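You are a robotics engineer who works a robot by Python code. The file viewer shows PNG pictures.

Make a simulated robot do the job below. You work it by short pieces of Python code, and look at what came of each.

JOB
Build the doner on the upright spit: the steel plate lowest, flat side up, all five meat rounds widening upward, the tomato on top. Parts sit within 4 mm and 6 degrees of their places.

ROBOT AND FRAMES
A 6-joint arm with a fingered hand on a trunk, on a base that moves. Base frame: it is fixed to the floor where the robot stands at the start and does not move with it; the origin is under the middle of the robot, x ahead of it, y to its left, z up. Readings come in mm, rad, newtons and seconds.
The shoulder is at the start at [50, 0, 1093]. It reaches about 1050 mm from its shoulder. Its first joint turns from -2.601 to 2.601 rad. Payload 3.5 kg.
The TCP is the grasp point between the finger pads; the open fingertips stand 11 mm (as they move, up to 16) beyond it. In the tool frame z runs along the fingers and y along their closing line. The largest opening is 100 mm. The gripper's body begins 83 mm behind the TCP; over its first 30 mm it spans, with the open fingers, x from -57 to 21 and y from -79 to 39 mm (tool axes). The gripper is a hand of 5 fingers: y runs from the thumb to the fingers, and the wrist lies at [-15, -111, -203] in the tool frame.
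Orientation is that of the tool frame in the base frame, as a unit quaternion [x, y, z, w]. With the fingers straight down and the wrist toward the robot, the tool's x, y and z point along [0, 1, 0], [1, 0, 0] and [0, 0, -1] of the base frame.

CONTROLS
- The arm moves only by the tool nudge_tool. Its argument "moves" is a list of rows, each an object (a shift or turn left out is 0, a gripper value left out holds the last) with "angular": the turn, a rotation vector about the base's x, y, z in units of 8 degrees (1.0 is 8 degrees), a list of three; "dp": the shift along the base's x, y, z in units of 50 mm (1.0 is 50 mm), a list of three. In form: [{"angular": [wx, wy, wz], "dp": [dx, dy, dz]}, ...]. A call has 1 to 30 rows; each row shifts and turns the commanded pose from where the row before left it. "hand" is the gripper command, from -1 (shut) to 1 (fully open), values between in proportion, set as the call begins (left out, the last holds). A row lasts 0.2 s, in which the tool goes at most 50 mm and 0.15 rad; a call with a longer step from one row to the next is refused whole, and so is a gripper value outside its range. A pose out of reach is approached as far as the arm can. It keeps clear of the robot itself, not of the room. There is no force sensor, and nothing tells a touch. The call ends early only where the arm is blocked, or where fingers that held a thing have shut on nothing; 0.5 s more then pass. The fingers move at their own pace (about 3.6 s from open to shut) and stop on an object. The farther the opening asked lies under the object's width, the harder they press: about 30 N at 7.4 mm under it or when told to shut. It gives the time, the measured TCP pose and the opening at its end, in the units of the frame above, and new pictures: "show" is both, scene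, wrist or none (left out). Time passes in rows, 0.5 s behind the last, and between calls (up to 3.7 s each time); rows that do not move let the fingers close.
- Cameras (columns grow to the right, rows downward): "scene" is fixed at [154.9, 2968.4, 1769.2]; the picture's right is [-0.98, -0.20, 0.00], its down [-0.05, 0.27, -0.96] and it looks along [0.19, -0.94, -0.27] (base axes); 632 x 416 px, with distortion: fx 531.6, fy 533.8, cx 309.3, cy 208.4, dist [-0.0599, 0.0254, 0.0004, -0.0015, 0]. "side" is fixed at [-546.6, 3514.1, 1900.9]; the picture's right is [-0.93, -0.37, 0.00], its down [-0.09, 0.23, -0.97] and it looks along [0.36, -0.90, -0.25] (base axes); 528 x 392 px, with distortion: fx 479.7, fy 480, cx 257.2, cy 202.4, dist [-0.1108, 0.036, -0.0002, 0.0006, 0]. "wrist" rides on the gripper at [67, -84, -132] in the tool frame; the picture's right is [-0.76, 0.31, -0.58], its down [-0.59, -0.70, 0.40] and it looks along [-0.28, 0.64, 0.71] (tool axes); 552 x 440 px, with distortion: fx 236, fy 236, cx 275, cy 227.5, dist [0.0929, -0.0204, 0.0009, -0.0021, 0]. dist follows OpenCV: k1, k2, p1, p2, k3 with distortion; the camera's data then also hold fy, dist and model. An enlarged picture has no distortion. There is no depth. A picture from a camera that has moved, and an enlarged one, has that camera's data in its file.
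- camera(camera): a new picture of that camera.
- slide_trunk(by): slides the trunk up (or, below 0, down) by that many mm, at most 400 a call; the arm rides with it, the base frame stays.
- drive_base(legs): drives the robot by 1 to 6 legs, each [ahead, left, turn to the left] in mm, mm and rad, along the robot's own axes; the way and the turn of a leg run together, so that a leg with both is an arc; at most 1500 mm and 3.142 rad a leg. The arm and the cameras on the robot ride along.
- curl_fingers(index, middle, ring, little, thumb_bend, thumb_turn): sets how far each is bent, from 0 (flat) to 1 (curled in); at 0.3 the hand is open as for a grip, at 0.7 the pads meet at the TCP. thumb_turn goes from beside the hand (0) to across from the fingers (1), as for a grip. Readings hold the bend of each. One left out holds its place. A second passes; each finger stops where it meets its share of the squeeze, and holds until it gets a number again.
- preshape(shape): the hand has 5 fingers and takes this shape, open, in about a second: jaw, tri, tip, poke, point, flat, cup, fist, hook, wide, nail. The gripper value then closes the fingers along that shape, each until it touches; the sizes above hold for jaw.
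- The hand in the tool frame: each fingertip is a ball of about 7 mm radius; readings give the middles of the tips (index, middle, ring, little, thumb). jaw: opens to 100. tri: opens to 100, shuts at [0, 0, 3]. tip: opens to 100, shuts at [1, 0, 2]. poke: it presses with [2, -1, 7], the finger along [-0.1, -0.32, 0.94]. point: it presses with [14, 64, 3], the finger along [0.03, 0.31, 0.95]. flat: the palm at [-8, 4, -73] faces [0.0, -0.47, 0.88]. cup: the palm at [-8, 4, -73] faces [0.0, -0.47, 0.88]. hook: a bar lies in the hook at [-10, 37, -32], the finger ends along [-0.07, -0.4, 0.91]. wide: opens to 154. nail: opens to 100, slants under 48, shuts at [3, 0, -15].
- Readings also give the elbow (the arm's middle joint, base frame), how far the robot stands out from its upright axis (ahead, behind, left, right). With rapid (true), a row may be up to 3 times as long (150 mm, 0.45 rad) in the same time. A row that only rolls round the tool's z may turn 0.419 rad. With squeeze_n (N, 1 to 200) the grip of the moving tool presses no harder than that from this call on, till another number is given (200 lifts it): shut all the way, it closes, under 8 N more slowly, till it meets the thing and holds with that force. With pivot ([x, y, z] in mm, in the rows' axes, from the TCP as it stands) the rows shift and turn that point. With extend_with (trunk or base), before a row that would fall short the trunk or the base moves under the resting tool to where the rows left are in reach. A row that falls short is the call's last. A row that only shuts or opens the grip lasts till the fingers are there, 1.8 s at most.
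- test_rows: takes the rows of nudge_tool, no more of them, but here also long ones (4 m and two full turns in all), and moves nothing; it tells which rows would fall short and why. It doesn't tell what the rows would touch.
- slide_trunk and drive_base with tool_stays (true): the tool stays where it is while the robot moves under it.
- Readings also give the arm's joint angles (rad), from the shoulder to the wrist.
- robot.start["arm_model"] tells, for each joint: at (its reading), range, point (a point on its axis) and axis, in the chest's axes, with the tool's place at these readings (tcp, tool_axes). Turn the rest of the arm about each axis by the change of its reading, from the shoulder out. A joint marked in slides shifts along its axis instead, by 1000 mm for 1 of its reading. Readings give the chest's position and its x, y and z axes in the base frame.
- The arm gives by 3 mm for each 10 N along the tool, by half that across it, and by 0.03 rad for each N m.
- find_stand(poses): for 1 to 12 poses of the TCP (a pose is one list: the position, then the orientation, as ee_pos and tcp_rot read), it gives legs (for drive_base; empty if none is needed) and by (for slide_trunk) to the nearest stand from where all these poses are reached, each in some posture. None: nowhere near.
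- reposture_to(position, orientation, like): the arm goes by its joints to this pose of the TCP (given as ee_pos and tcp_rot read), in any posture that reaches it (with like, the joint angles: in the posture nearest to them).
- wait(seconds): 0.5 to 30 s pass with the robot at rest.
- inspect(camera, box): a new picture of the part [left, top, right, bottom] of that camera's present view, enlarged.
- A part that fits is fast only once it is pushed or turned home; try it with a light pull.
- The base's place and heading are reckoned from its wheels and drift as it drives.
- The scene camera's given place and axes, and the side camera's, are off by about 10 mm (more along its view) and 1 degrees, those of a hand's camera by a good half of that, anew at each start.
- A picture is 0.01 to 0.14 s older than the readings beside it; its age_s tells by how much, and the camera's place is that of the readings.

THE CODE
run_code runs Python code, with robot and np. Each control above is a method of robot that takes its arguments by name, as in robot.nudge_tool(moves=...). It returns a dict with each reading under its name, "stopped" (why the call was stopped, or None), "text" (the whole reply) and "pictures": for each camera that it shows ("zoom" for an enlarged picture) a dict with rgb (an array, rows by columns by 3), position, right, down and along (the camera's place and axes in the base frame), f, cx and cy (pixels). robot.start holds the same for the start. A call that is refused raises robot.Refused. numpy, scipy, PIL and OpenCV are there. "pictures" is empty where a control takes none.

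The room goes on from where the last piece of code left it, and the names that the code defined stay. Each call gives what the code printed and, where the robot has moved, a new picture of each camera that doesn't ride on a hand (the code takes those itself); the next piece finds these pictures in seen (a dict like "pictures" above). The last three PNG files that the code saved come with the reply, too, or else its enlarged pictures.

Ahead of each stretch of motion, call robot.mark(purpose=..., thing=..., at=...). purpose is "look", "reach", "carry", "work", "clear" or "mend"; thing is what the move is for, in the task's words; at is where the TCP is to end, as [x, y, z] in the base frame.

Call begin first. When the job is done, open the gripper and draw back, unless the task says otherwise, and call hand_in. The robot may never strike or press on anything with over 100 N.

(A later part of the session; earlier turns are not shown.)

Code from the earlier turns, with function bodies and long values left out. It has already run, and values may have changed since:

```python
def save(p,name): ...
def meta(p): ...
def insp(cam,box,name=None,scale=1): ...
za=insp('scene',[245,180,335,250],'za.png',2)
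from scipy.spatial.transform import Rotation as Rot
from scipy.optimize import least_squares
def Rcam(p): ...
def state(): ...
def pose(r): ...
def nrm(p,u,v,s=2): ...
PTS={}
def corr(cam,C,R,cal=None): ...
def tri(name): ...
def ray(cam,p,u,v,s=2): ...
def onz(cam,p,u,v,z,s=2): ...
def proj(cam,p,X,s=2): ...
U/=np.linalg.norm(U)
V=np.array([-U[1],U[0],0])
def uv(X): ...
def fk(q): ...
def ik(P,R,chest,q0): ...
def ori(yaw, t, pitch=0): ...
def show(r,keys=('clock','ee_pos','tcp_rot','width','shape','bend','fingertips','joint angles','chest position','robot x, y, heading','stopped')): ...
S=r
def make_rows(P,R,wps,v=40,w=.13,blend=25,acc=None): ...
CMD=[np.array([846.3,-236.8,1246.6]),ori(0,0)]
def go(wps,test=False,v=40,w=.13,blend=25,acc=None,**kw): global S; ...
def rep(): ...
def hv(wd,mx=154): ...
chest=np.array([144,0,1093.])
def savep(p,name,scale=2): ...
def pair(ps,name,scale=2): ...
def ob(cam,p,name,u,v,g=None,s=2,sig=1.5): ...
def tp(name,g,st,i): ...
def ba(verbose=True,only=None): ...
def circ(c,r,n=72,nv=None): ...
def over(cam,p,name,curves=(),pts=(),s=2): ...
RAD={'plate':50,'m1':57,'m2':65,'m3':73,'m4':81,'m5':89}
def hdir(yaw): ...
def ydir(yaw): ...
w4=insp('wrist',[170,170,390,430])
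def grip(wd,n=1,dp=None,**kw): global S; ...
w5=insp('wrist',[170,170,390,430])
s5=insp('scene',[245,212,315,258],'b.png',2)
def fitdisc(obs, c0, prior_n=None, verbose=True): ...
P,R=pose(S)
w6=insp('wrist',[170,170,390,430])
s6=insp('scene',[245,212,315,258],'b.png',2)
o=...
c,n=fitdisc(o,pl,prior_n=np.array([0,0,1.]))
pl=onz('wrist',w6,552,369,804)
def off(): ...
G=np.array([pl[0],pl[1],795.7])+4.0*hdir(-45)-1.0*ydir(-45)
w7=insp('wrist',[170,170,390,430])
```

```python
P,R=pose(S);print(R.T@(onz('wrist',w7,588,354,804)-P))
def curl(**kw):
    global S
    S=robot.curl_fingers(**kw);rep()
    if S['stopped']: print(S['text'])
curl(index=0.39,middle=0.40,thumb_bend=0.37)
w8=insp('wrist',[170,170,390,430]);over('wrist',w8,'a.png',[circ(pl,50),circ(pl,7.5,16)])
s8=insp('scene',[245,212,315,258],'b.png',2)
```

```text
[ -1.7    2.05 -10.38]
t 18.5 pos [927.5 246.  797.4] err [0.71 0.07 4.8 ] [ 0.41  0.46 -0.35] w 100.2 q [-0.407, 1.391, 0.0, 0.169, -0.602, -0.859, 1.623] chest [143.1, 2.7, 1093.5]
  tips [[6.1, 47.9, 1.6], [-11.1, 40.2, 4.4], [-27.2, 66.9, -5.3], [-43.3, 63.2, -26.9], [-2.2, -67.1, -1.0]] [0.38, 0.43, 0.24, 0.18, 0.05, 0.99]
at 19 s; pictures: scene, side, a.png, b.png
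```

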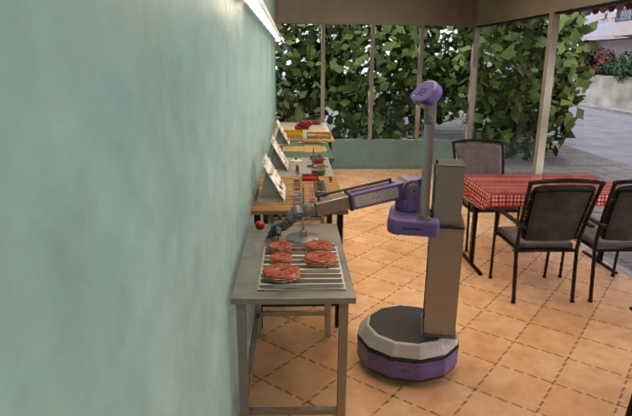

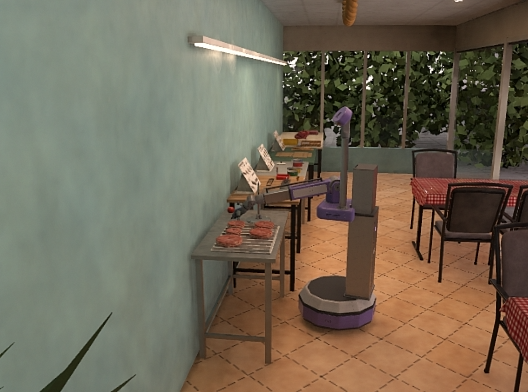

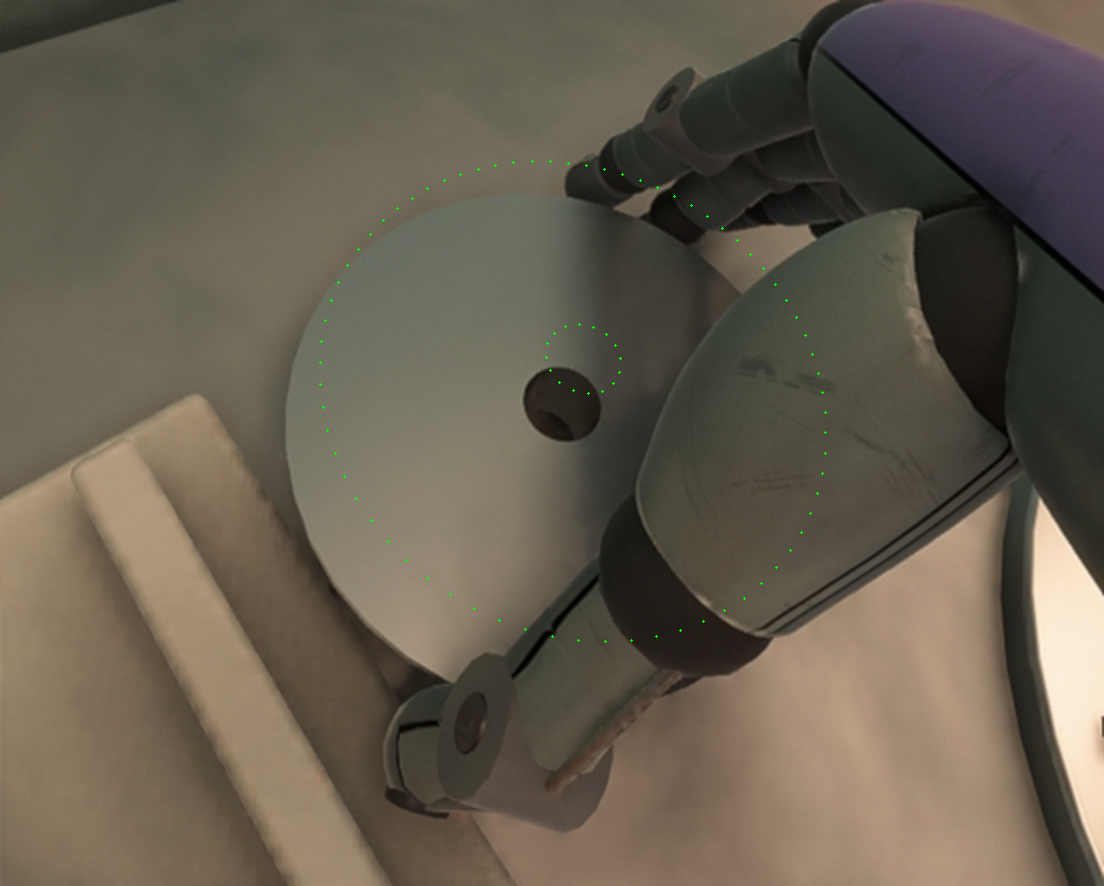

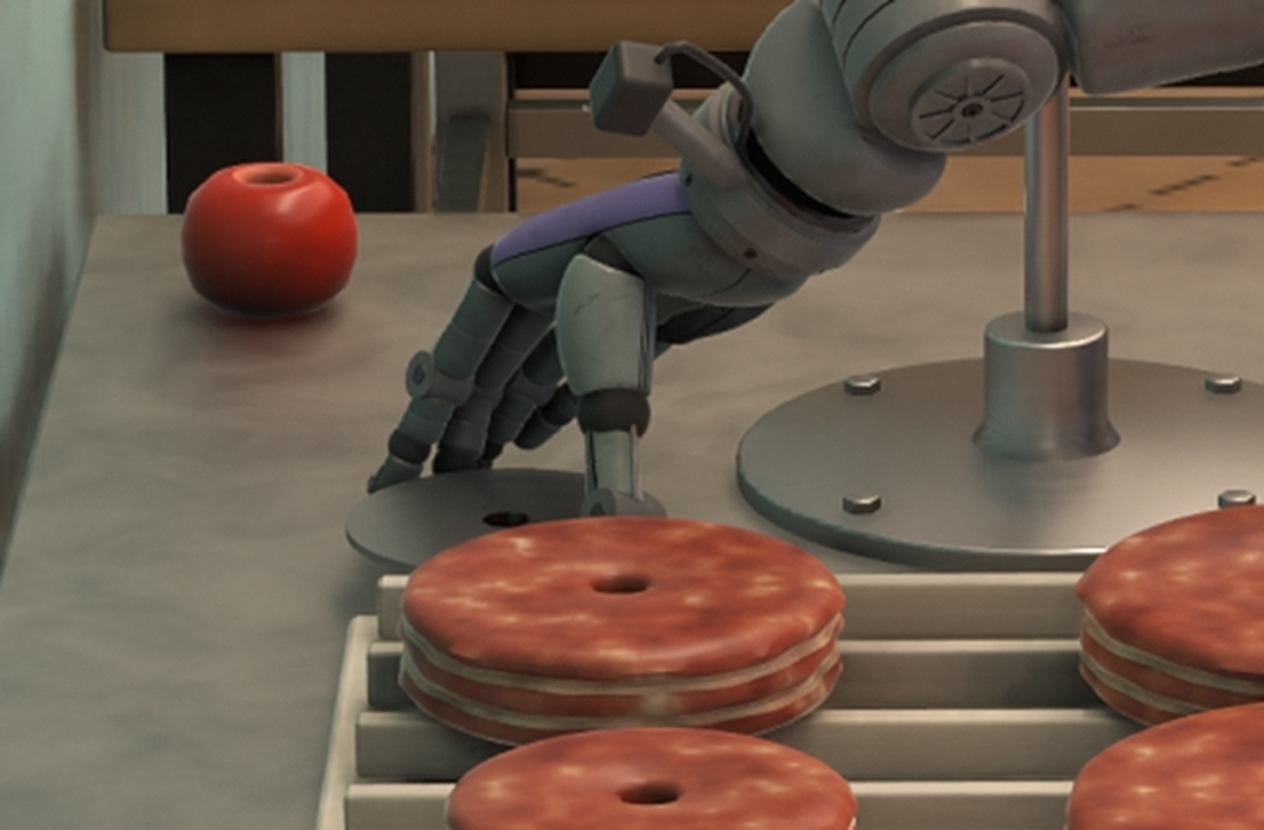

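```python
def tipsrel(c,n):
    P,R=pose(S)
    for nm,t in zip('index middle ring little thumb'.split(),S['fingertips']):
        X=P+R@t;e=X-c;print(nm,X,'uv',uv(X)[:2],'above top',(e@n).round(1),'radial',np.linalg.norm(e-n*(e@n)).round(1))
    print('n tool',R.T@n,'c tool',R.T@(c-P))
o=[('wrist',w8,c,50) for c in [(525,194),(430,212),(340,278),(286,420),(310,540),(380,635),(440,677),(720,272),(640,220)]]+[('wrist',w8,(562,404),0),('scene',s8,(506,519),0),('scene',s8,(345,528),50),('scene',s8,(505,468),50),('scene',s8,(400,483),50)]
c,n=fitdisc(o,pl);tipsrel(c,n)
print([uv(onz('wrist',w8,*p,788)) for p in [(205,398),(300,545),(470,820),(512,880)]])
d8=insp('side',[218,200,262,233],'c.png',2)
```

```text
c [918.67 248.73 803.28] n [0.01 0.   1.  ] tilt 0.6 res [ 0.1  0.  -0.3 -0.1  0.1  0.1  0.1  0.1 -0.   0.2  0.1  0.  -0.3 -0.  -0.2  0.2 -0.2  0.1]
index [965.59 216.28 798.01] uv [989.44 -11.7 ] above top -5.0 radial 57.1
middle [949.85 211.7  788.29] uv [973.07 -12.53] above top -14.9 radial 48.4
ring [955.33 179.56 790.01] uv [971.02 -45.08] above top -13.3 radial 78.3
little [935.96 165.43 802.83] uv [948.91 -54.37] above top -0.7 radial 85.1
thumb [878.62 292.03 798.1 ] uv [922.24  82.03] above top -5.3 radial 59.0
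n tool [ 0.43 -0.01 -0.9 ] c tool [-1.51 -8.21 -7.09]
[array([995.65,  80.19, 788.  ]), array([961.64,  80.03, 788.  ]), array([911.1 ,  80.72, 788.  ]), array([901.26,  80.27, 788.  ])]
at 19 s; pictures: c.png
```

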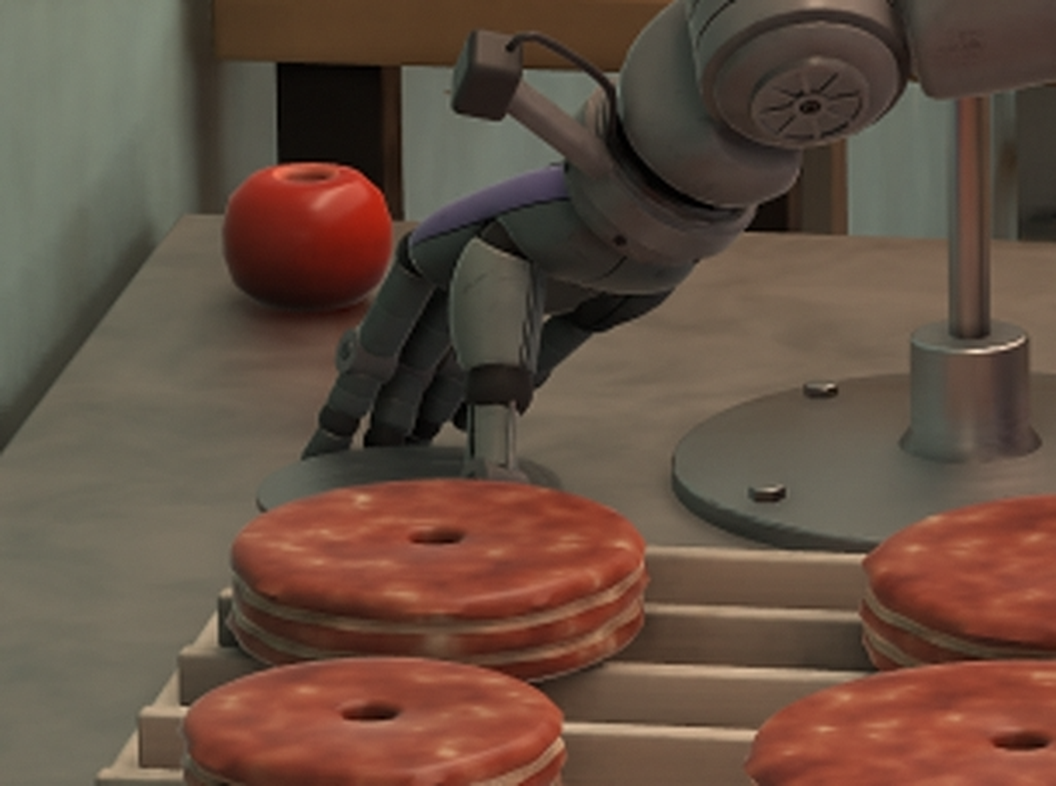

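```python
go([(CMD[0]+[0,0,3.0],None)],v=10)
curl(index=0.42,middle=0.43,thumb_bend=0.35)
w9=insp('wrist',[170,170,390,430]);over('wrist',w9,'a.png',[circ(c,50),circ(c,7.5,16)])
s9=insp('scene',[245,212,315,258],'b.png',2)
```

```text
t 19.3 pos [925.4 246.2 798.7] err [-1.39  0.27  3.1 ] [ 0.29  0.39 -0.22] w 96.8 q [-0.408, 1.393, 0.0, 0.168, -0.606, -0.86, 1.625] chest [143.6, 3.0, 1093.3]
  tips [[4.6, 45.8, 2.6], [-11.0, 47.4, 2.7], [-27.2, 66.9, -5.3], [-43.3, 63.2, -26.9], [-1.7, -65.3, 0.2]] [0.39, 0.38, 0.24, 0.18, 0.06, 0.99]
t 20.6 pos [927.4 245.9 799.1] err [ 0.61 -0.03  3.5 ] [ 0.54  0.51 -0.43] w 94.1 q [-0.407, 1.395, 0.0, 0.168, -0.6, -0.862, 1.623] chest [143.5, 2.8, 1093.5]
  tips [[5.1, 42.9, 3.5], [-10.4, 40.2, 4.5], [-27.2, 66.9, -5.3], [-43.3, 63.2, -26.9], [-5.8, -65.0, -0.3]] [0.41, 0.43, 0.24, 0.18, 0.14, 1.0]
at 21 s; pictures: scene, side, a.png, b.png
```

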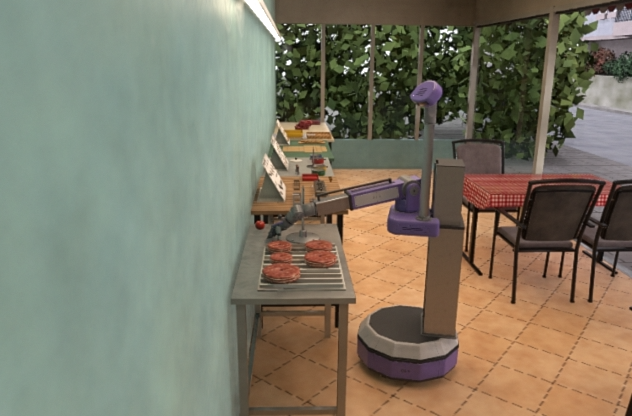

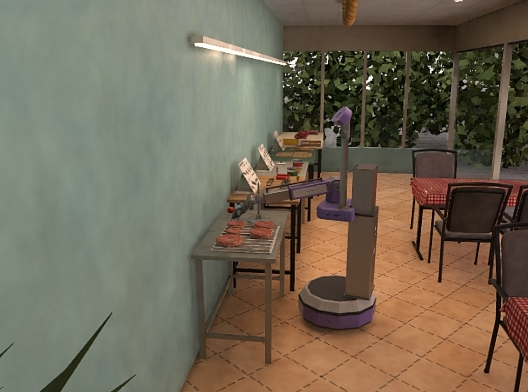

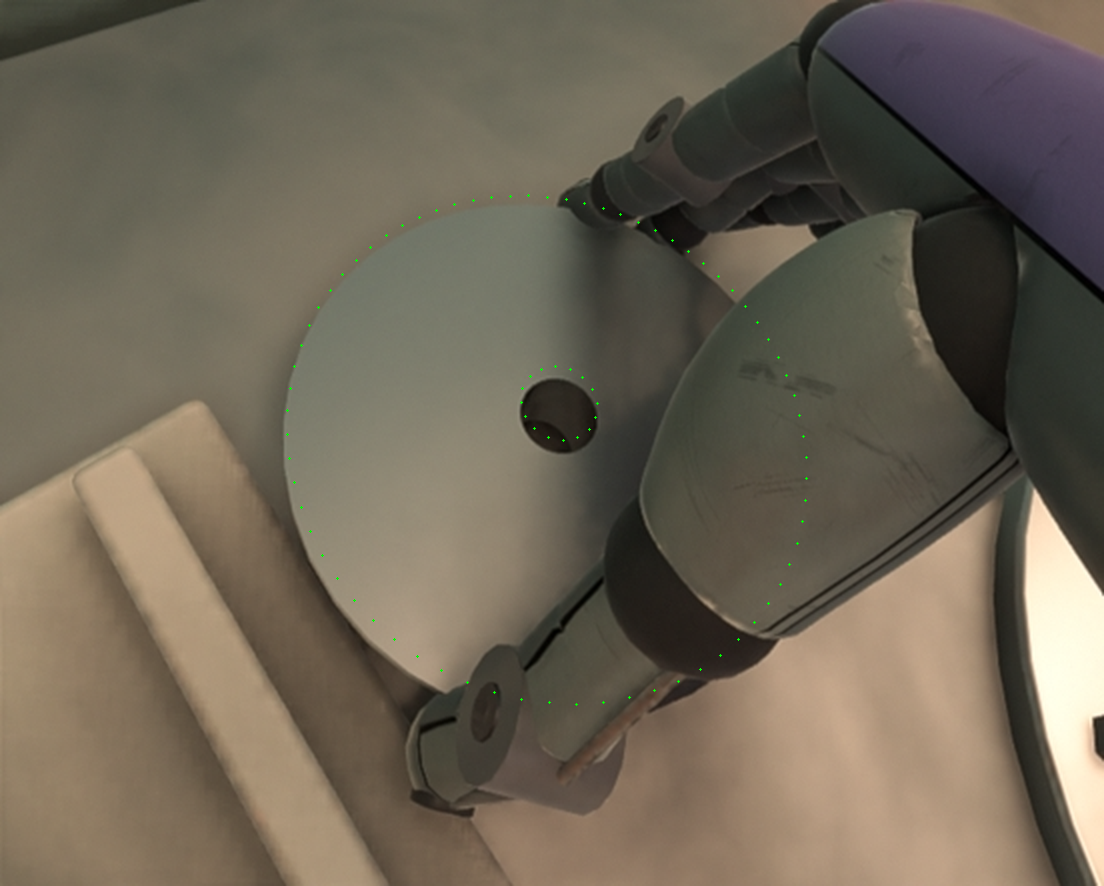

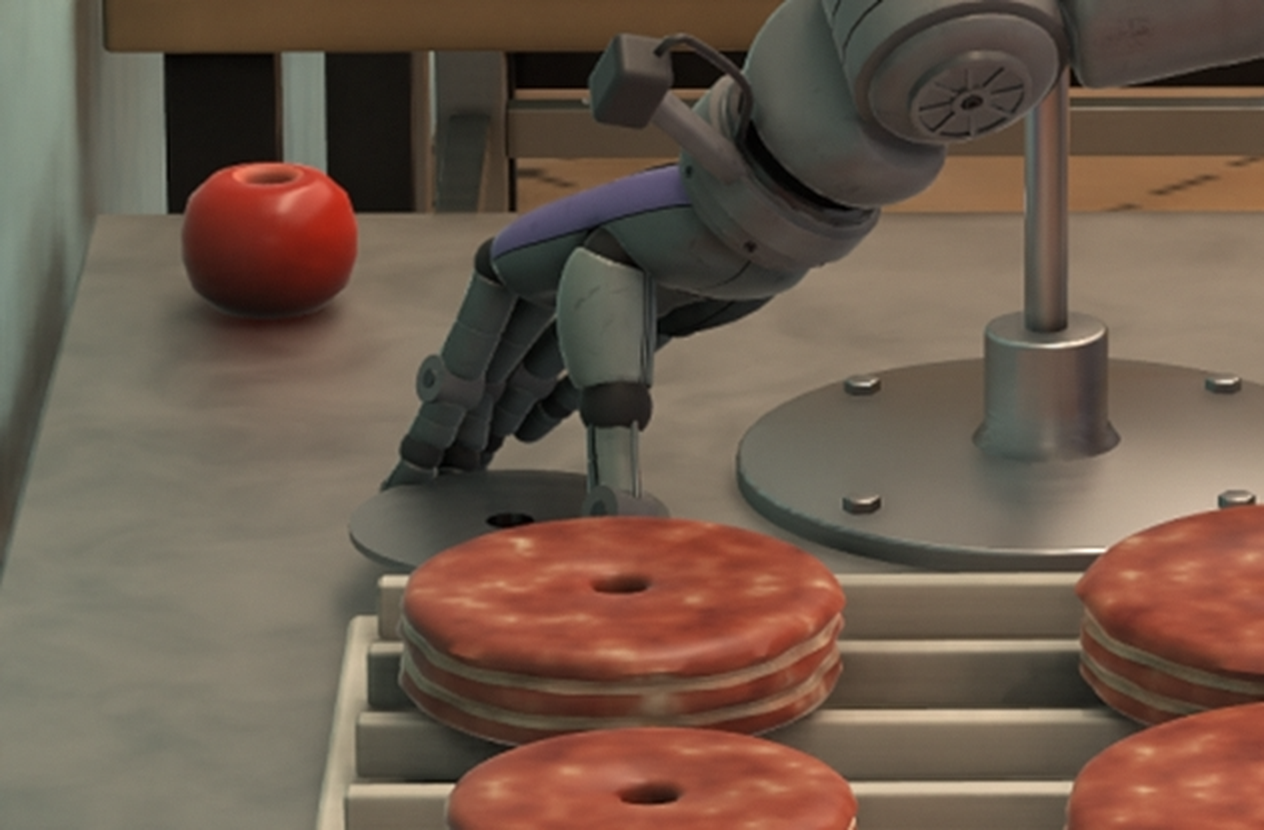

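```python
robot.mark(purpose='carry',thing='steel plate',at=[782,95,850])
go([(CMD[0]+[0,0,50],None)],v=12,acc=3)
w10=insp('wrist',[170,170,390,430],'a.png',2)
s10=insp('scene',[245,204,315,250],'b.png',2)
d10=insp('side',[218,195,262,228],'c.png',2)
```

```text
t 22.6 pos [927.6 244.  847.5] err [ 0.81 -1.93  1.9 ] [ 0.    0.15 -0.2 ] w 92.3 q [-0.408, 1.466, 0.0, 0.159, -0.581, -0.918, 1.574] chest [143.9, 2.3, 1093.5]
  tips [[3.6, 41.3, 3.1], [-13.4, 39.8, 3.9], [-27.2, 66.9, -5.3], [-43.3, 63.2, -26.9], [-14.2, -64.3, -0.7]] [0.42, 0.43, 0.24, 0.18, 0.14, 1.0]
at 23 s; pictures: scene, side, a.png, b.png, c.png
```

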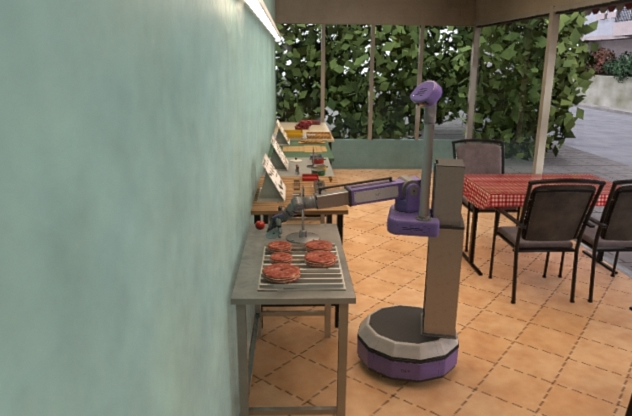

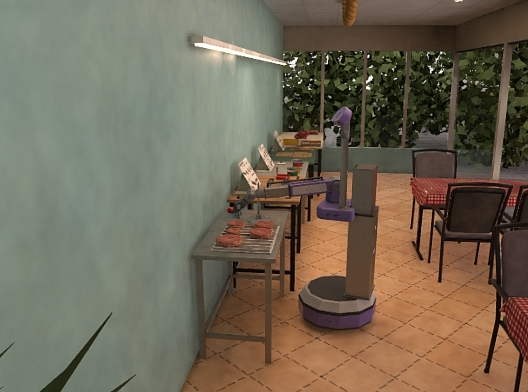

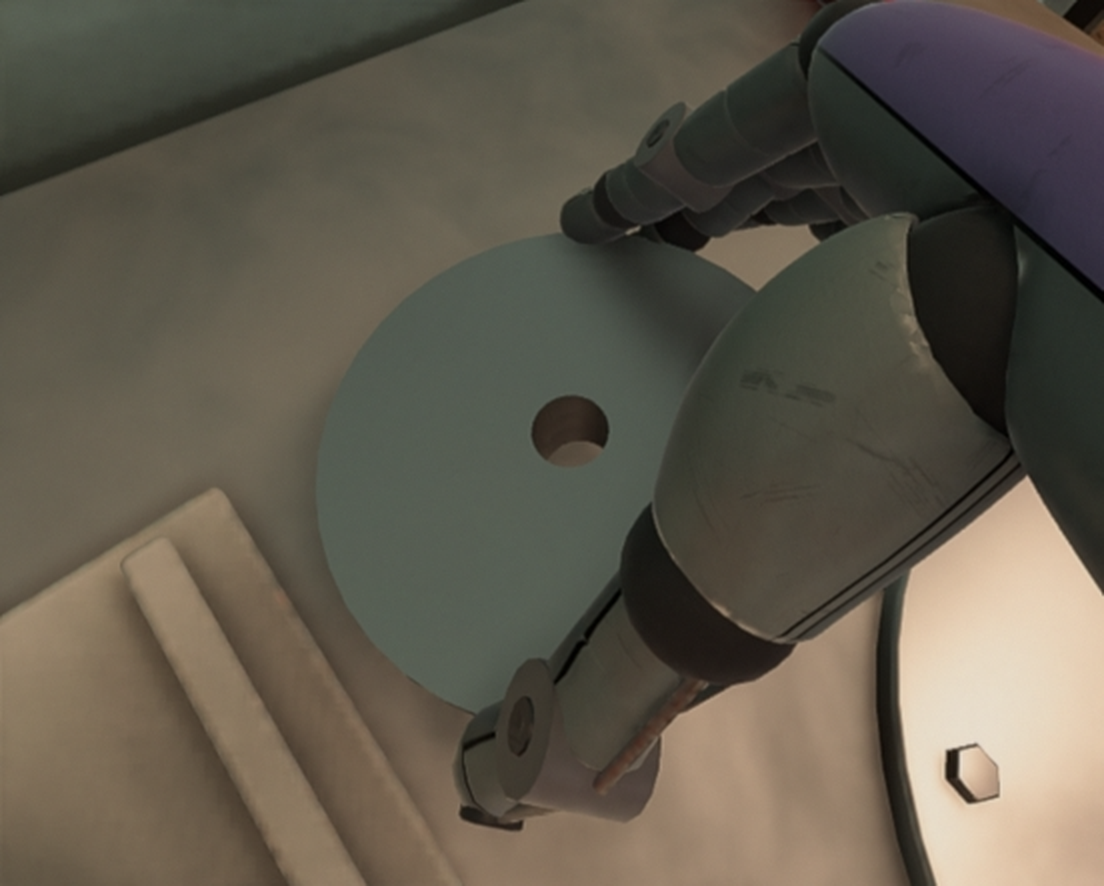

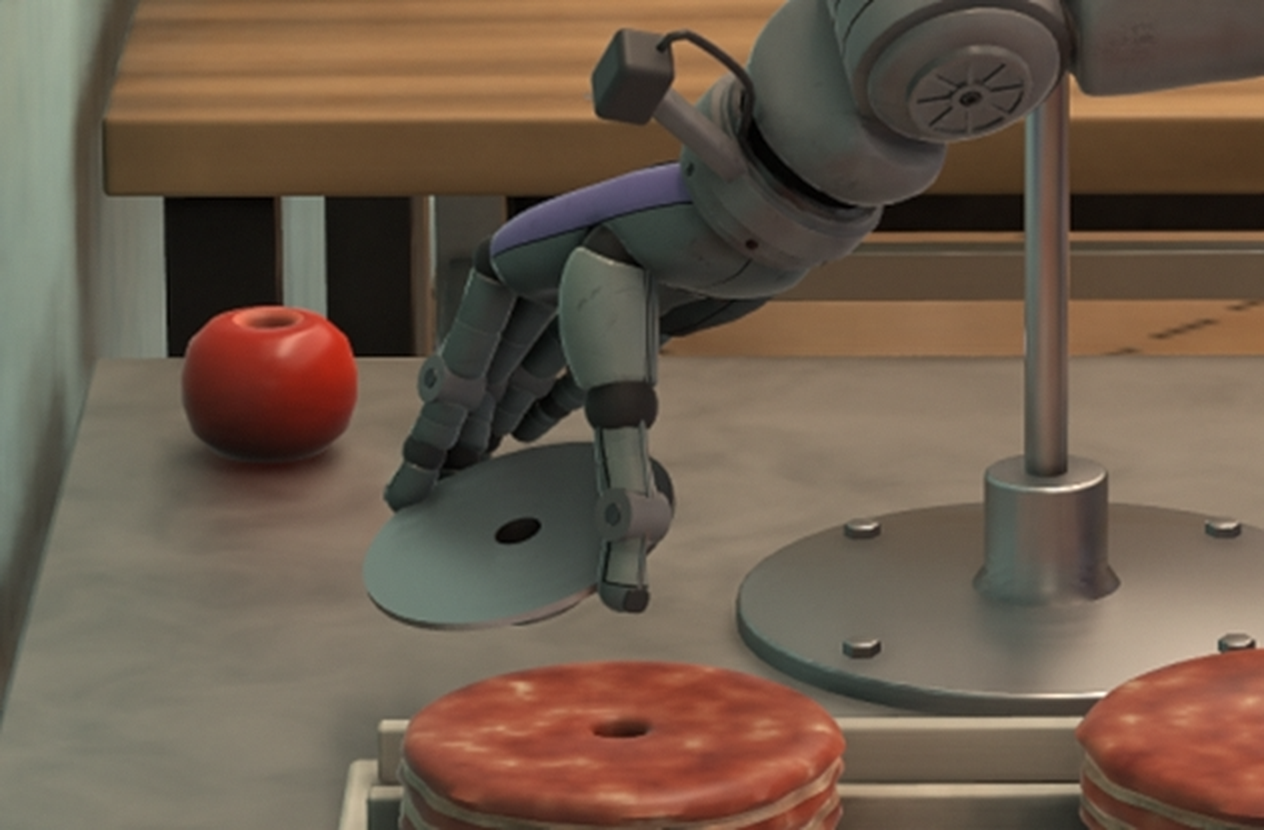

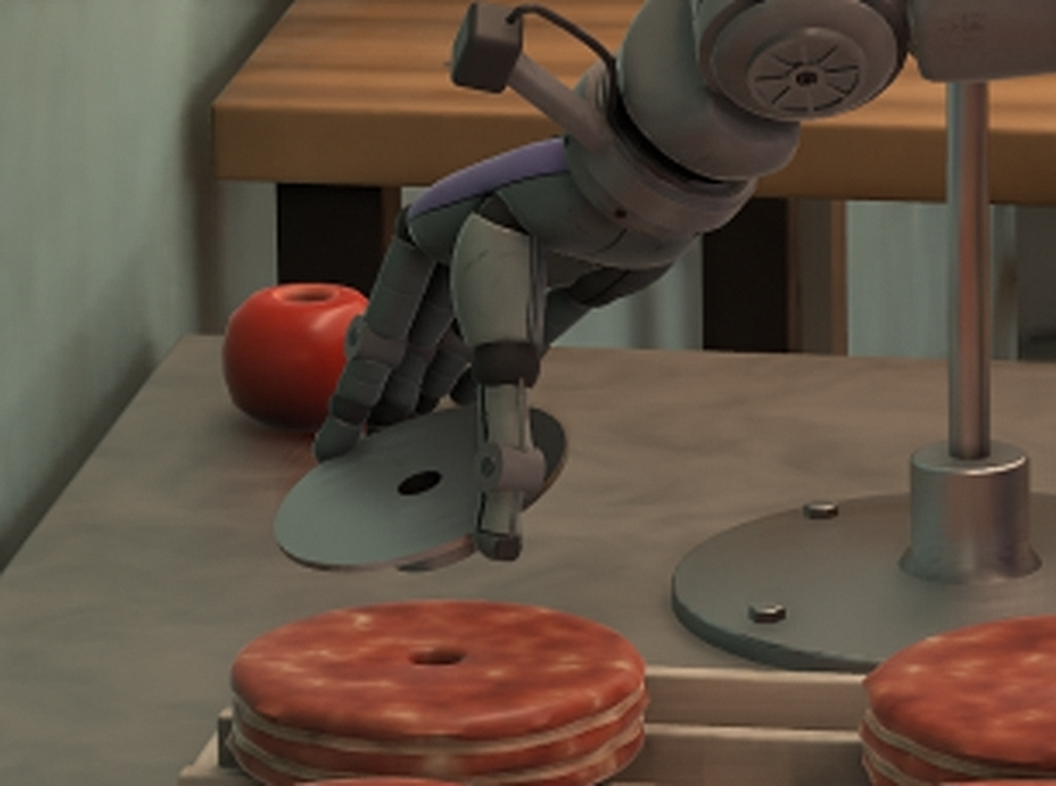

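```python
o=[('wrist',w10,c_,50) for c_ in [(550,234),(450,267),(370,340),(316,480),(340,590),(400,668),(470,712),(750,286),(715,263)]]+[('wrist',w10,(570,431),0),('scene',s10,(517,530),0),('scene',s10,(363,570),50),('scene',s10,(570,443),50),('scene',s10,(500,455),50),('side',d10,(419,482),0),('side',d10,(274,525),50),('side',d10,(450,409),50)]
c,n=fitdisc(o,pl+[0,0,45]);tipsrel(c,n)
r=robot.camera(camera='wrist');print(r['text'])
```

```text
c [915.27 246.58 846.47] n [0.19 0.26 0.95] tilt 18.9 res [ 0.2  0.2 -0.4  0.3  0.1  0.1  0.2  0.4  0.5 -0.3 -0.2  0.  -0.1 -0.  -0.  -0.4 -0.3 -0.1 -0.  -0.   0.  -0.4 -0.4]
index [959.94 217.92 846.13] uv [984.33  -8.81] above top 0.9 radial 53.1
middle [948.17 208.36 838.25] uv [970.68 -15.4 ] above top -11.3 radial 49.8
ring [955.64 177.58 840.73] uv [970.86 -47.07] above top -15.5 radial 78.6
little [936.24 163.49 853.55] uv [948.74 -56.32] above top -10.8 radial 85.3
thumb [872.93 280.35 842.27] uv [914.02  71.96] above top -3.4 radial 54.2
n tool [ 0.69 -0.05 -0.72] c tool [ -6.72 -10.52  -1.97]
taken
at 23 s; pictures: none, as the robot has not moved
```

```python
P,R=pose(S);ct=R.T@(c-P);nt=R.T@n
def level(yaw,nt):
    # orientation that puts tool vector nt straight up, closing line heading = yaw
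    nt=nt/np.linalg.norm(nt);y=np.array([0,1.,0]);y=y-nt*(y@nt);y/=np.linalg.norm(y)
    A=np.array([y,np.cross(nt,y),nt]).T;B=np.array([ydir(yaw),hdir(yaw),[0,0,1]]).T
    return B@A.T
SP=PTS['tip'].copy()
for yaw in(-90,-100,-110):
  for z in (1140,1000,855):
    Rn=level(yaw,nt);q,m,pts=ik(np.r_[SP[:2],z]-Rn@ct,Rn,chest,np.array(S['joint angles']));print(yaw,z,q,m.min().round(3))
Rn=level(-70,nt)
go([(c+[20,-15,0]-Rn@ct-off(),Rn)],v=20,w=.08)
w11=insp('wrist',[170,170,390,430]);P,R=pose(S);over('wrist',w11,'a.png',[circ(P+R@ct,50,nv=R@nt),circ(P+R@ct,7.5,16,nv=R@nt)])
s11=insp('scene',[245,204,315,250],'b.png',2)
d11=insp('side',[218,195,262,228],'c.png',2)
```

```text
-90 1140 [-0.42  1.95  0.    0.04 -0.84 -1.54  2.11] 0.04
-90 1000 [-0.42  1.68  0.    0.01 -0.87 -1.37  2.32] 0.006
-90 855 [-0.42  1.38  0.    0.01 -0.94 -1.18  2.56] 0.012
-100 1140 [-0.45  1.93  0.    0.06 -0.91 -1.68  2.25] 0.064
-100 1000 [-0.45  1.67  0.    0.03 -0.91 -1.52  2.45] 0.032
-100 855 [-0.45  1.39  0.    0.04 -0.94 -1.35  2.68] 0.038
-110 1140 [-0.46  1.91  0.    0.09 -0.96 -1.81  2.37] 0.092
-110 1000 [-0.46  1.67  0.    0.06 -0.92 -1.67  2.57] 0.061
-110 855 [-0.46  1.4   0.    0.07 -0.92 -1.5   2.79] 0.067
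t 24.8 pos [944.7 224.7 848.7] err [ 0.74 -0.93  1.44] [-0.04 -0.16 -0.18] w 86.6 q [-0.442, 1.412, 0.0, 0.162, -0.873, -0.948, 2.313] chest [143.6, 2.2, 1093.5]
  tips [[5.3, 40.9, 4.2], [-10.8, 41.7, 3.6], [-27.2, 66.9, -5.3], [-43.3, 63.2, -26.9], [-13.0, -58.5, 0.7]] [0.43, 0.43, 0.24, 0.18, 0.22, 1.0]
at 25 s; pictures: scene, side, a.png, b.png, c.png
```

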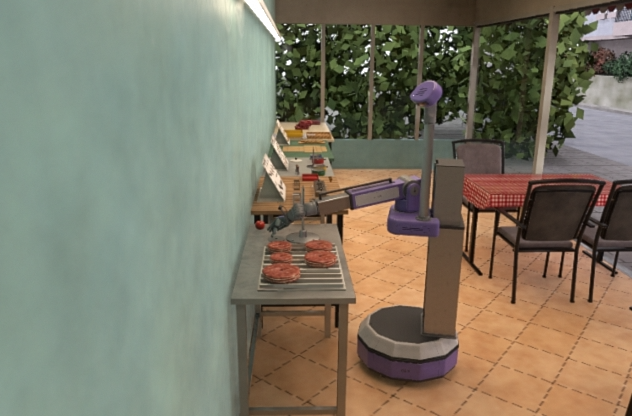

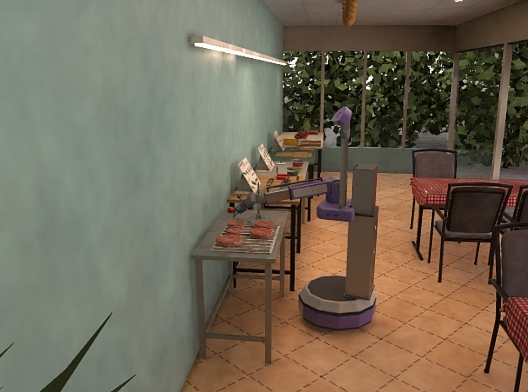

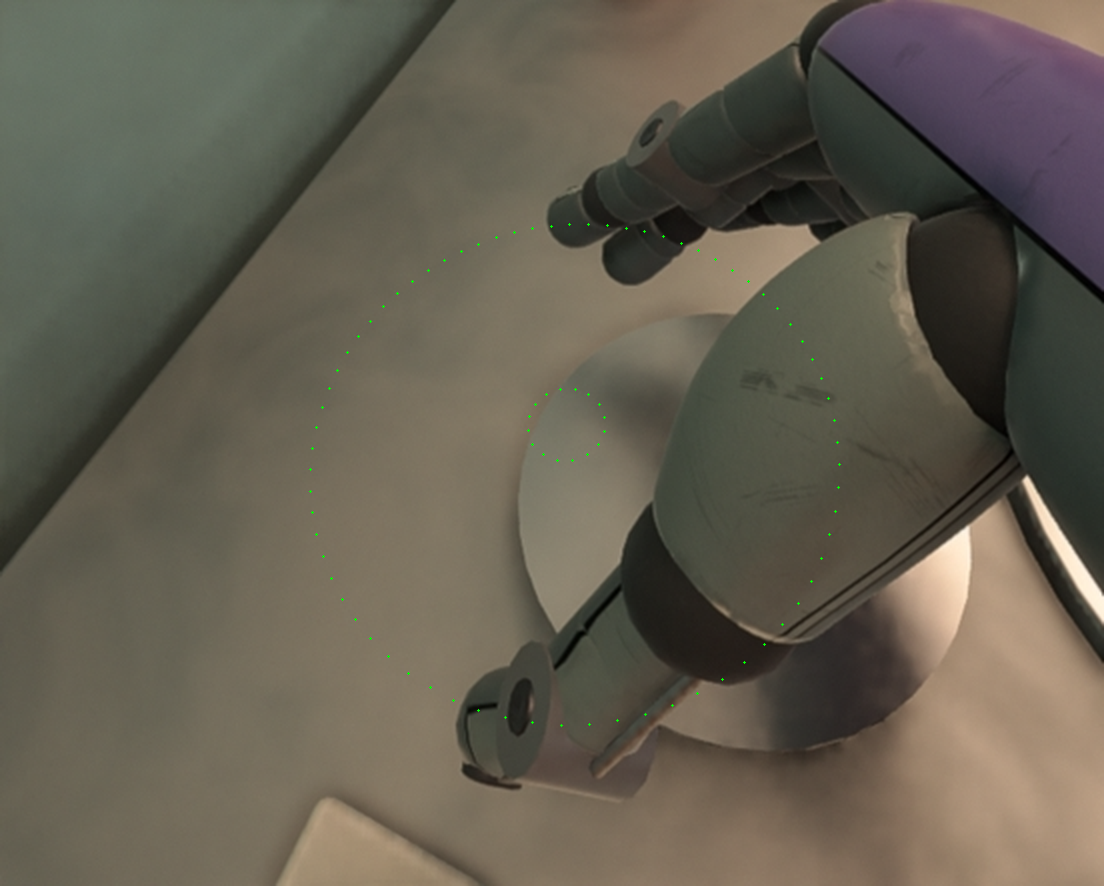

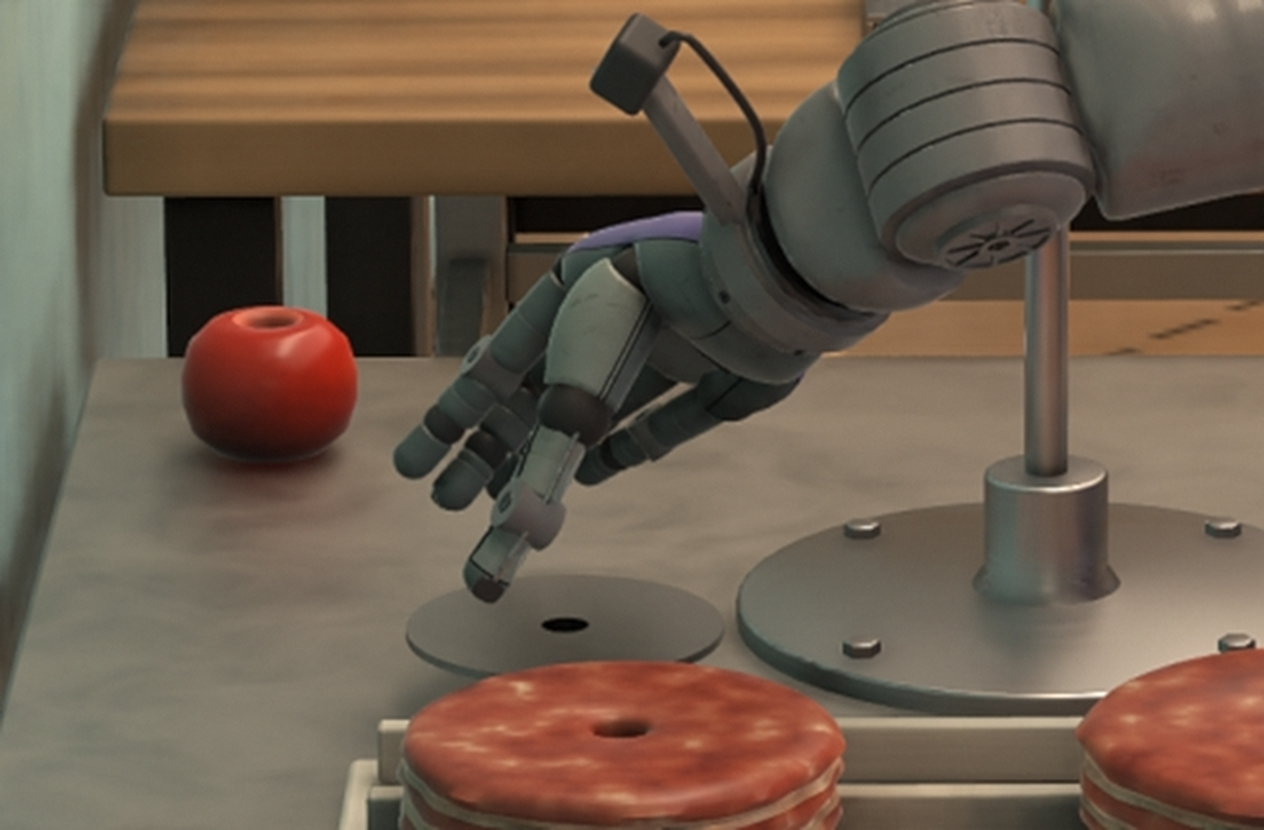

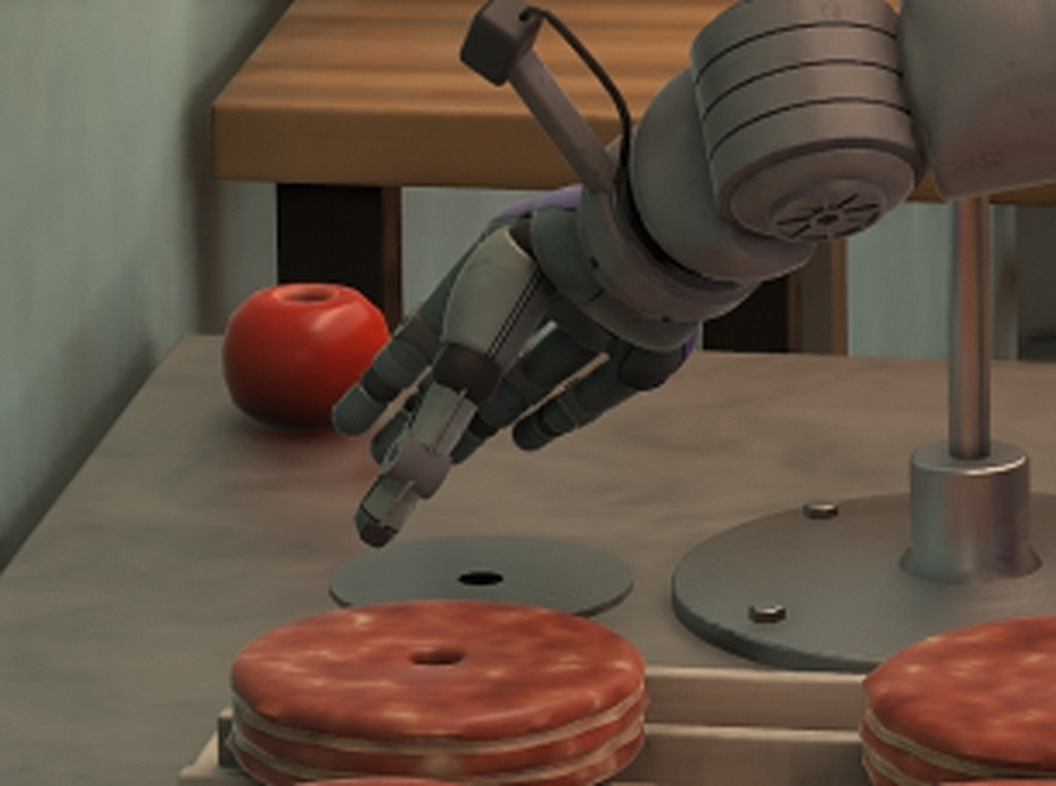

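```python
o=[('wrist',w11,c_,50) for c_ in [(700,314),(600,352),(540,425),(519,510),(540,607),(970,560)]]+[('scene',s11,(564,624),0),('side',d11,(480,578),0)]
c,n=fitdisc(o,pl,prior_n=np.array([0,0,1.]));pl=np.r_[c[:2],804];print(pl,uv(pl),onz('scene',s11,564,624,804))
# finger links from the wrist picture
def onx(p,st,u,v,x,s=2):
    P,R=pose(st);C,d=ray('wrist',p,u,v,s);C=R.T@(C-P);d=R.T@d;return C+d*(x-C[0])/d[0]
print('index',onx(w11,S,570,222,5.3),onx(w11,S,603,195,6),'middle',onx(w11,S,628,258,-10.8),onx(w11,S,678,227,-10.8))
print('hub r',np.linalg.norm(onz('scene',za,277,716,780)-onz('scene',za,349,716,780))/2,'collar r',np.linalg.norm(onz('scene',s11,985,472,830)-onz('scene',s11,1108,472,830))/2,'spit r',np.linalg.norm(onz('scene',s11,1025,472,830)-onz('scene',s11,1067,472,830))/2)
KN=np.array([[11,32,-92],[-10,33,-92],[-30,30,-93],[-48,24,-97.]])
def hand_spheres(tips):
    L=[]
    for k,t,nm,ln in zip(KN,np.array(tips[:4],float),['index','middle','ring','little'],[96,103,99,84]):
        d=np.linalg.norm(t-k);b=np.sqrt(max(0,(ln/2)**2-(d/2)**2));e=(t-k)/d;pip=(k+t)/2+b*np.array([0,e[2],-e[1]])
        for s in np.linspace(0,1,5): L.append((nm,k+(pip-k)*s,10-2*s));L.append((nm,pip+(t-pip)*s,8-s))
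    for k,x in zip(KN,[3,-9,-21,-33]):
        for s in (.15,.35,.55,.75): L.append(('palm',k+(np.array([x,-52,-124])-k)*s,13))
    t=np.array(tips[4],float);j1=np.array([2,-44+.25*(t[1]+57),-52]);b=np.array([5,-27,-88.])
    for s in np.linspace(0,1,4): L.append(('thumb',b+(j1-b)*s,16-4*s));L.append(('thumb',j1+(t-j1)*s,12-4*s))
    L+=[('flange',np.array([-15,-62,-137.]),36),('neck',np.array([-15,-84,-167.]),38),('wrist',np.array([-15,-111,-203.]),56),('cam',np.array([70,-92,-141.]),22),('cam',np.array([45,-78,-140.]),10),('cam',np.array([45,-100,-160.]),8)]
    return [l[0] for l in L],np.array([l[1] for l in L]),np.array([l[2] for l in L])
def cyl(c,r,z0,z1):
    def f(X):
        a=np.linalg.norm(X[:,:2]-np.array(c)[:2],axis=1)-r;b=np.maximum(z0-X[:,2],X[:,2]-z1)
        return np.where((a<0)&(b<0),np.maximum(a,b),np.hypot(np.maximum(a,0),np.maximum(b,0)))
    return f
def box(lo,hi):
    def f(X):
        Y=np.c_[X@U,X@V,X[:,2]];d=np.maximum(np.array(lo)-Y,Y-np.array(hi));return np.linalg.norm(np.maximum(d,0),axis=1)+np.minimum(d.max(1),0)
    return f
print([ (n_,uv(PTS[n_]).round(1).tolist()) for n_ in ['rb1','rb10','rk1','rk2','rk3','tc','tc2','m1','m2','m3','m4','m5','tip']])
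OBST={'spit':cyl(SP,6.5,780,1095.5),'collar':cyl(SP,20,780,830.3),'foot':cyl(SP,100,780,792),'table':box([562,-367,745],[1112,760,779.5]),'wall':box([1118,-2000,0],[1300,2000,3000]),'rackbase':box([598,80,779],[998,657,788.4]),'tom':cyl(PTS['tom'],30,780,828)}
for i in range(10): OBST['rib%d'%(i+1)]=box([608,95+60*i,788],[988,105+60*i,806.5])
for m_ in ['m1','m2','m3','m4','m5']: OBST[m_]=cyl(PTS[m_],RAD[m_],806.5,840)
OBST['plate']=cyl(pl,50,801,804);OBST['hub']=cyl(pl,17.5,780,801)
def clear(P,R,tips,skip=(),top=4):
    nm,X,r=hand_spheres(tips);X=X@R.T+P;W=P+R@[-15,-111,-203];sh=chest+[49,0,0]
    A=np.array([W+(sh-W)*s for s in np.linspace(.1,.8,20)]);X=np.r_[X,A];r=np.r_[r,np.full(20,52)];nm=nm+['arm']*20
    out=[]
    for k,f in OBST.items():
        if k in skip: continue
        d=f(X)-r;i=d.argmin();out.append((round(float(d[i]),1),k,nm[i]))
    return sorted(out)[:top]
def jawtips(w): y=w/2+7;return [[6,y,3],[-11,y,5],[-27,y+1,2],[-43,y+1,-12],[0,-y-1,4]]
def up(a,th,roll=0):
    # palm up: fingers point along heading a, th degrees below level
    B=np.array([[0,-1,0],[0,0,-1],[1,0,0.]]).T
    return Rot.from_euler('ZYX',[a,th,roll],degrees=True).as_matrix()@B
for a in (5,0,-5,-10):
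  for back in (31,66):
    P=np.r_[pl[:2],807]-back*ydir(a)-2*hdir(a);q,m,pts=ik(P,up(a,20),chest,[-.3,1.4,0,.15,-.2,-.85,-2.8]);print(a,back,q,m.min().round(2),clear(P,up(a,20),jawtips(20),top=6))
for a in (-40,-50,-60):
  for z in (1140,1000,853):
    P=np.r_[SP[:2],z]-31*ydir(a);q,m,pts=ik(P,up(a,0),chest,[-.3,1.4,0,.15,-.9,-1.5,-2.3]);print(a,z,q,m.min().round(3),clear(P,up(a,0),jawtips(3)))
```

```text
c [910.77 209.09 803.43] n [0.13 0.02 0.99] tilt 7.5 res [-0.2  0.1 -0.5 -0.4  0.1 -0.1 -0.2  0.  -0.2 -0.1 -0.1  0.   1.3  0.2]
[910.77 209.09 804.  ] [934.44  -6.08 804.  ] [910.59 210.28 804.  ]
index [ 5.3  37.12  3.97] [ 6.   38.37 -8.23] middle [-10.8   37.11   1.38] [-10.8   38.69 -14.8 ]
hub r 17.428984881569118 collar r 19.785570593458736 spit r 6.756035692264689
[('rb1', [607.6, 98.4, 806.5]), ('rb10', [608.7, 639.1, 806.5]), ('rk1', [998.1, 656.1, 788.4]), ('rk2', [599.1, 655.9, 788.4]), ('rk3', [598.0, 81.1, 788.4]), ('tc', [1110.2, -365.9, 779.5]), ('tc2', [562.8, -364.5, 779.6]), ('m1', [898.6, 368.0, 840.2]), ('m2', [910.6, 196.0, 840.6]), ('m3', [702.8, 189.6, 839.6]), ('m4', [703.2, 368.9, 839.6]), ('m5', [893.5, 550.2, 840.2]), ('tip', [781.6, -78.4, 1095.5])]
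5 31 [-0.37  1.38  0.    0.1  -0.21 -0.83 -2.76] 0.1 [(-5.1, 'spit', 'cam'), (-4.2, 'table', 'middle'), (-0.6, 'foot', 'middle'), (1.5, 'plate', 'index'), (8.9, 'hub', 'middle'), (25.9, 'rackbase', 'little')]
5 66 [-0.39  1.36  0.    0.07 -0.22 -0.82 -2.74] 0.07 [(-5.8, 'foot', 'middle'), (-4.2, 'table', 'middle'), (5.5, 'spit', 'cam'), (11.5, 'plate', 'thumb'), (22.3, 'rackbase', 'little'), (23.6, 'rib1', 'little')]
0 31 [-0.39  1.38  0.    0.11 -0.28 -0.86 -2.62] 0.11 [(-4.2, 'table', 'middle'), (1.3, 'foot', 'index'), (1.5, 'plate', 'index'), (5.1, 'spit', 'cam'), (8.9, 'hub', 'middle'), (18.6, 'rib1', 'little')]
0 66 [-0.42  1.37  0.    0.08 -0.3  -0.85 -2.59] 0.08 [(-4.2, 'table', 'middle'), (-2.9, 'foot', 'index'), (11.4, 'rib1', 'little'), (11.5, 'plate', 'thumb'), (15.1, 'rackbase', 'little'), (19.9, 'spit', 'cam')]
-5 31 [-0.42  1.38  0.    0.12 -0.34 -0.89 -2.49] 0.12 [(-4.2, 'table', 'middle'), (1.5, 'plate', 'index'), (4.4, 'foot', 'index'), (8.9, 'hub', 'middle'), (9.9, 'rib1', 'little'), (15.7, 'rackbase', 'little')]
-5 66 [-0.45  1.37  0.    0.09 -0.36 -0.9  -2.45] 0.09 [(-4.2, 'table', 'middle'), (1.6, 'foot', 'index'), (2.4, 'rib1', 'little'), (9.7, 'rackbase', 'little'), (11.5, 'plate', 'thumb'), (34.6, 'spit', 'cam')]
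-10 31 [-0.44  1.38  0.    0.13 -0.4  -0.94 -2.36] 0.13 [(-4.2, 'table', 'middle'), (1.5, 'plate', 'index'), (3.3, 'rib1', 'little'), (8.9, 'hub', 'middle'), (10.4, 'foot', 'index'), (12.3, 'rackbase', 'ring')]
-10 66 [-0.48  1.37  0.    0.1  -0.42 -0.94 -2.32] 0.1 [(-4.2, 'table', 'middle'), (-3.1, 'rib1', 'little'), (2.5, 'rackbase', 'ring'), (10.0, 'foot', 'index'), (11.5, 'plate', 'thumb'), (36.2, 'hub', 'thumb')]
-40 1140 [-0.57  1.88  0.    0.04 -0.87 -1.53 -2.  ] 0.038 [(35.1, 'spit', 'middle'), (271.7, 'm3', 'ring'), (274.0, 'collar', 'middle'), (298.3, 'rib1', 'middle')]
-40 1000 [-0.57  1.61  0.    0.01 -0.9  -1.35 -1.79] 0.014 [(12.5, 'spit', 'thumb'), (138.7, 'collar', 'middle'), (142.8, 'm3', 'little'), (162.8, 'rib1', 'ring')]
-40 853 [-0.57  1.31  0.    0.03 -0.97 -1.18 -1.54] 0.03 [(9.4, 'collar', 'middle'), (12.5, 'spit', 'thumb'), (19.2, 'foot', 'middle'), (30.5, 'table', 'middle')]
-50 1140 [-0.58  1.86  0.    0.08 -0.92 -1.65 -1.87] 0.077 [(35.1, 'spit', 'middle'), (269.9, 'm3', 'middle'), (274.0, 'collar', 'middle'), (296.2, 'rib1', 'middle')]
-50 1000 [-0.58  1.6   0.    0.05 -0.92 -1.5  -1.67] 0.054 [(12.5, 'spit', 'thumb'), (138.7, 'collar', 'middle'), (142.2, 'm3', 'ring'), (160.7, 'rib1', 'ring')]
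-50 853 [-0.58  1.33  0.    0.07 -0.95 -1.34 -1.45] 0.069 [(9.4, 'collar', 'middle'), (12.5, 'spit', 'thumb'), (19.2, 'foot', 'middle'), (30.5, 'table', 'middle')]
-60 1140 [-0.58  1.84  0.    0.12 -0.95 -1.77 -1.76] 0.116 [(35.1, 'spit', 'middle'), (269.8, 'm3', 'middle'), (274.0, 'collar', 'middle'), (290.1, 'm2', 'little')]
-60 1000 [-0.58  1.6   0.    0.09 -0.93 -1.63 -1.56] 0.095 [(12.5, 'spit', 'thumb'), (138.7, 'collar', 'middle'), (142.1, 'm3', 'middle'), (158.9, 'rib1', 'middle')]
-60 853 [-0.58  1.35  0.    0.11 -0.93 -1.48 -1.36] 0.109 [(9.4, 'collar', 'middle'), (12.5, 'spit', 'thumb'), (19.2, 'foot', 'middle'), (30.5, 'table', 'middle')]
at 25 s; pictures: none, as the robot has not moved
```

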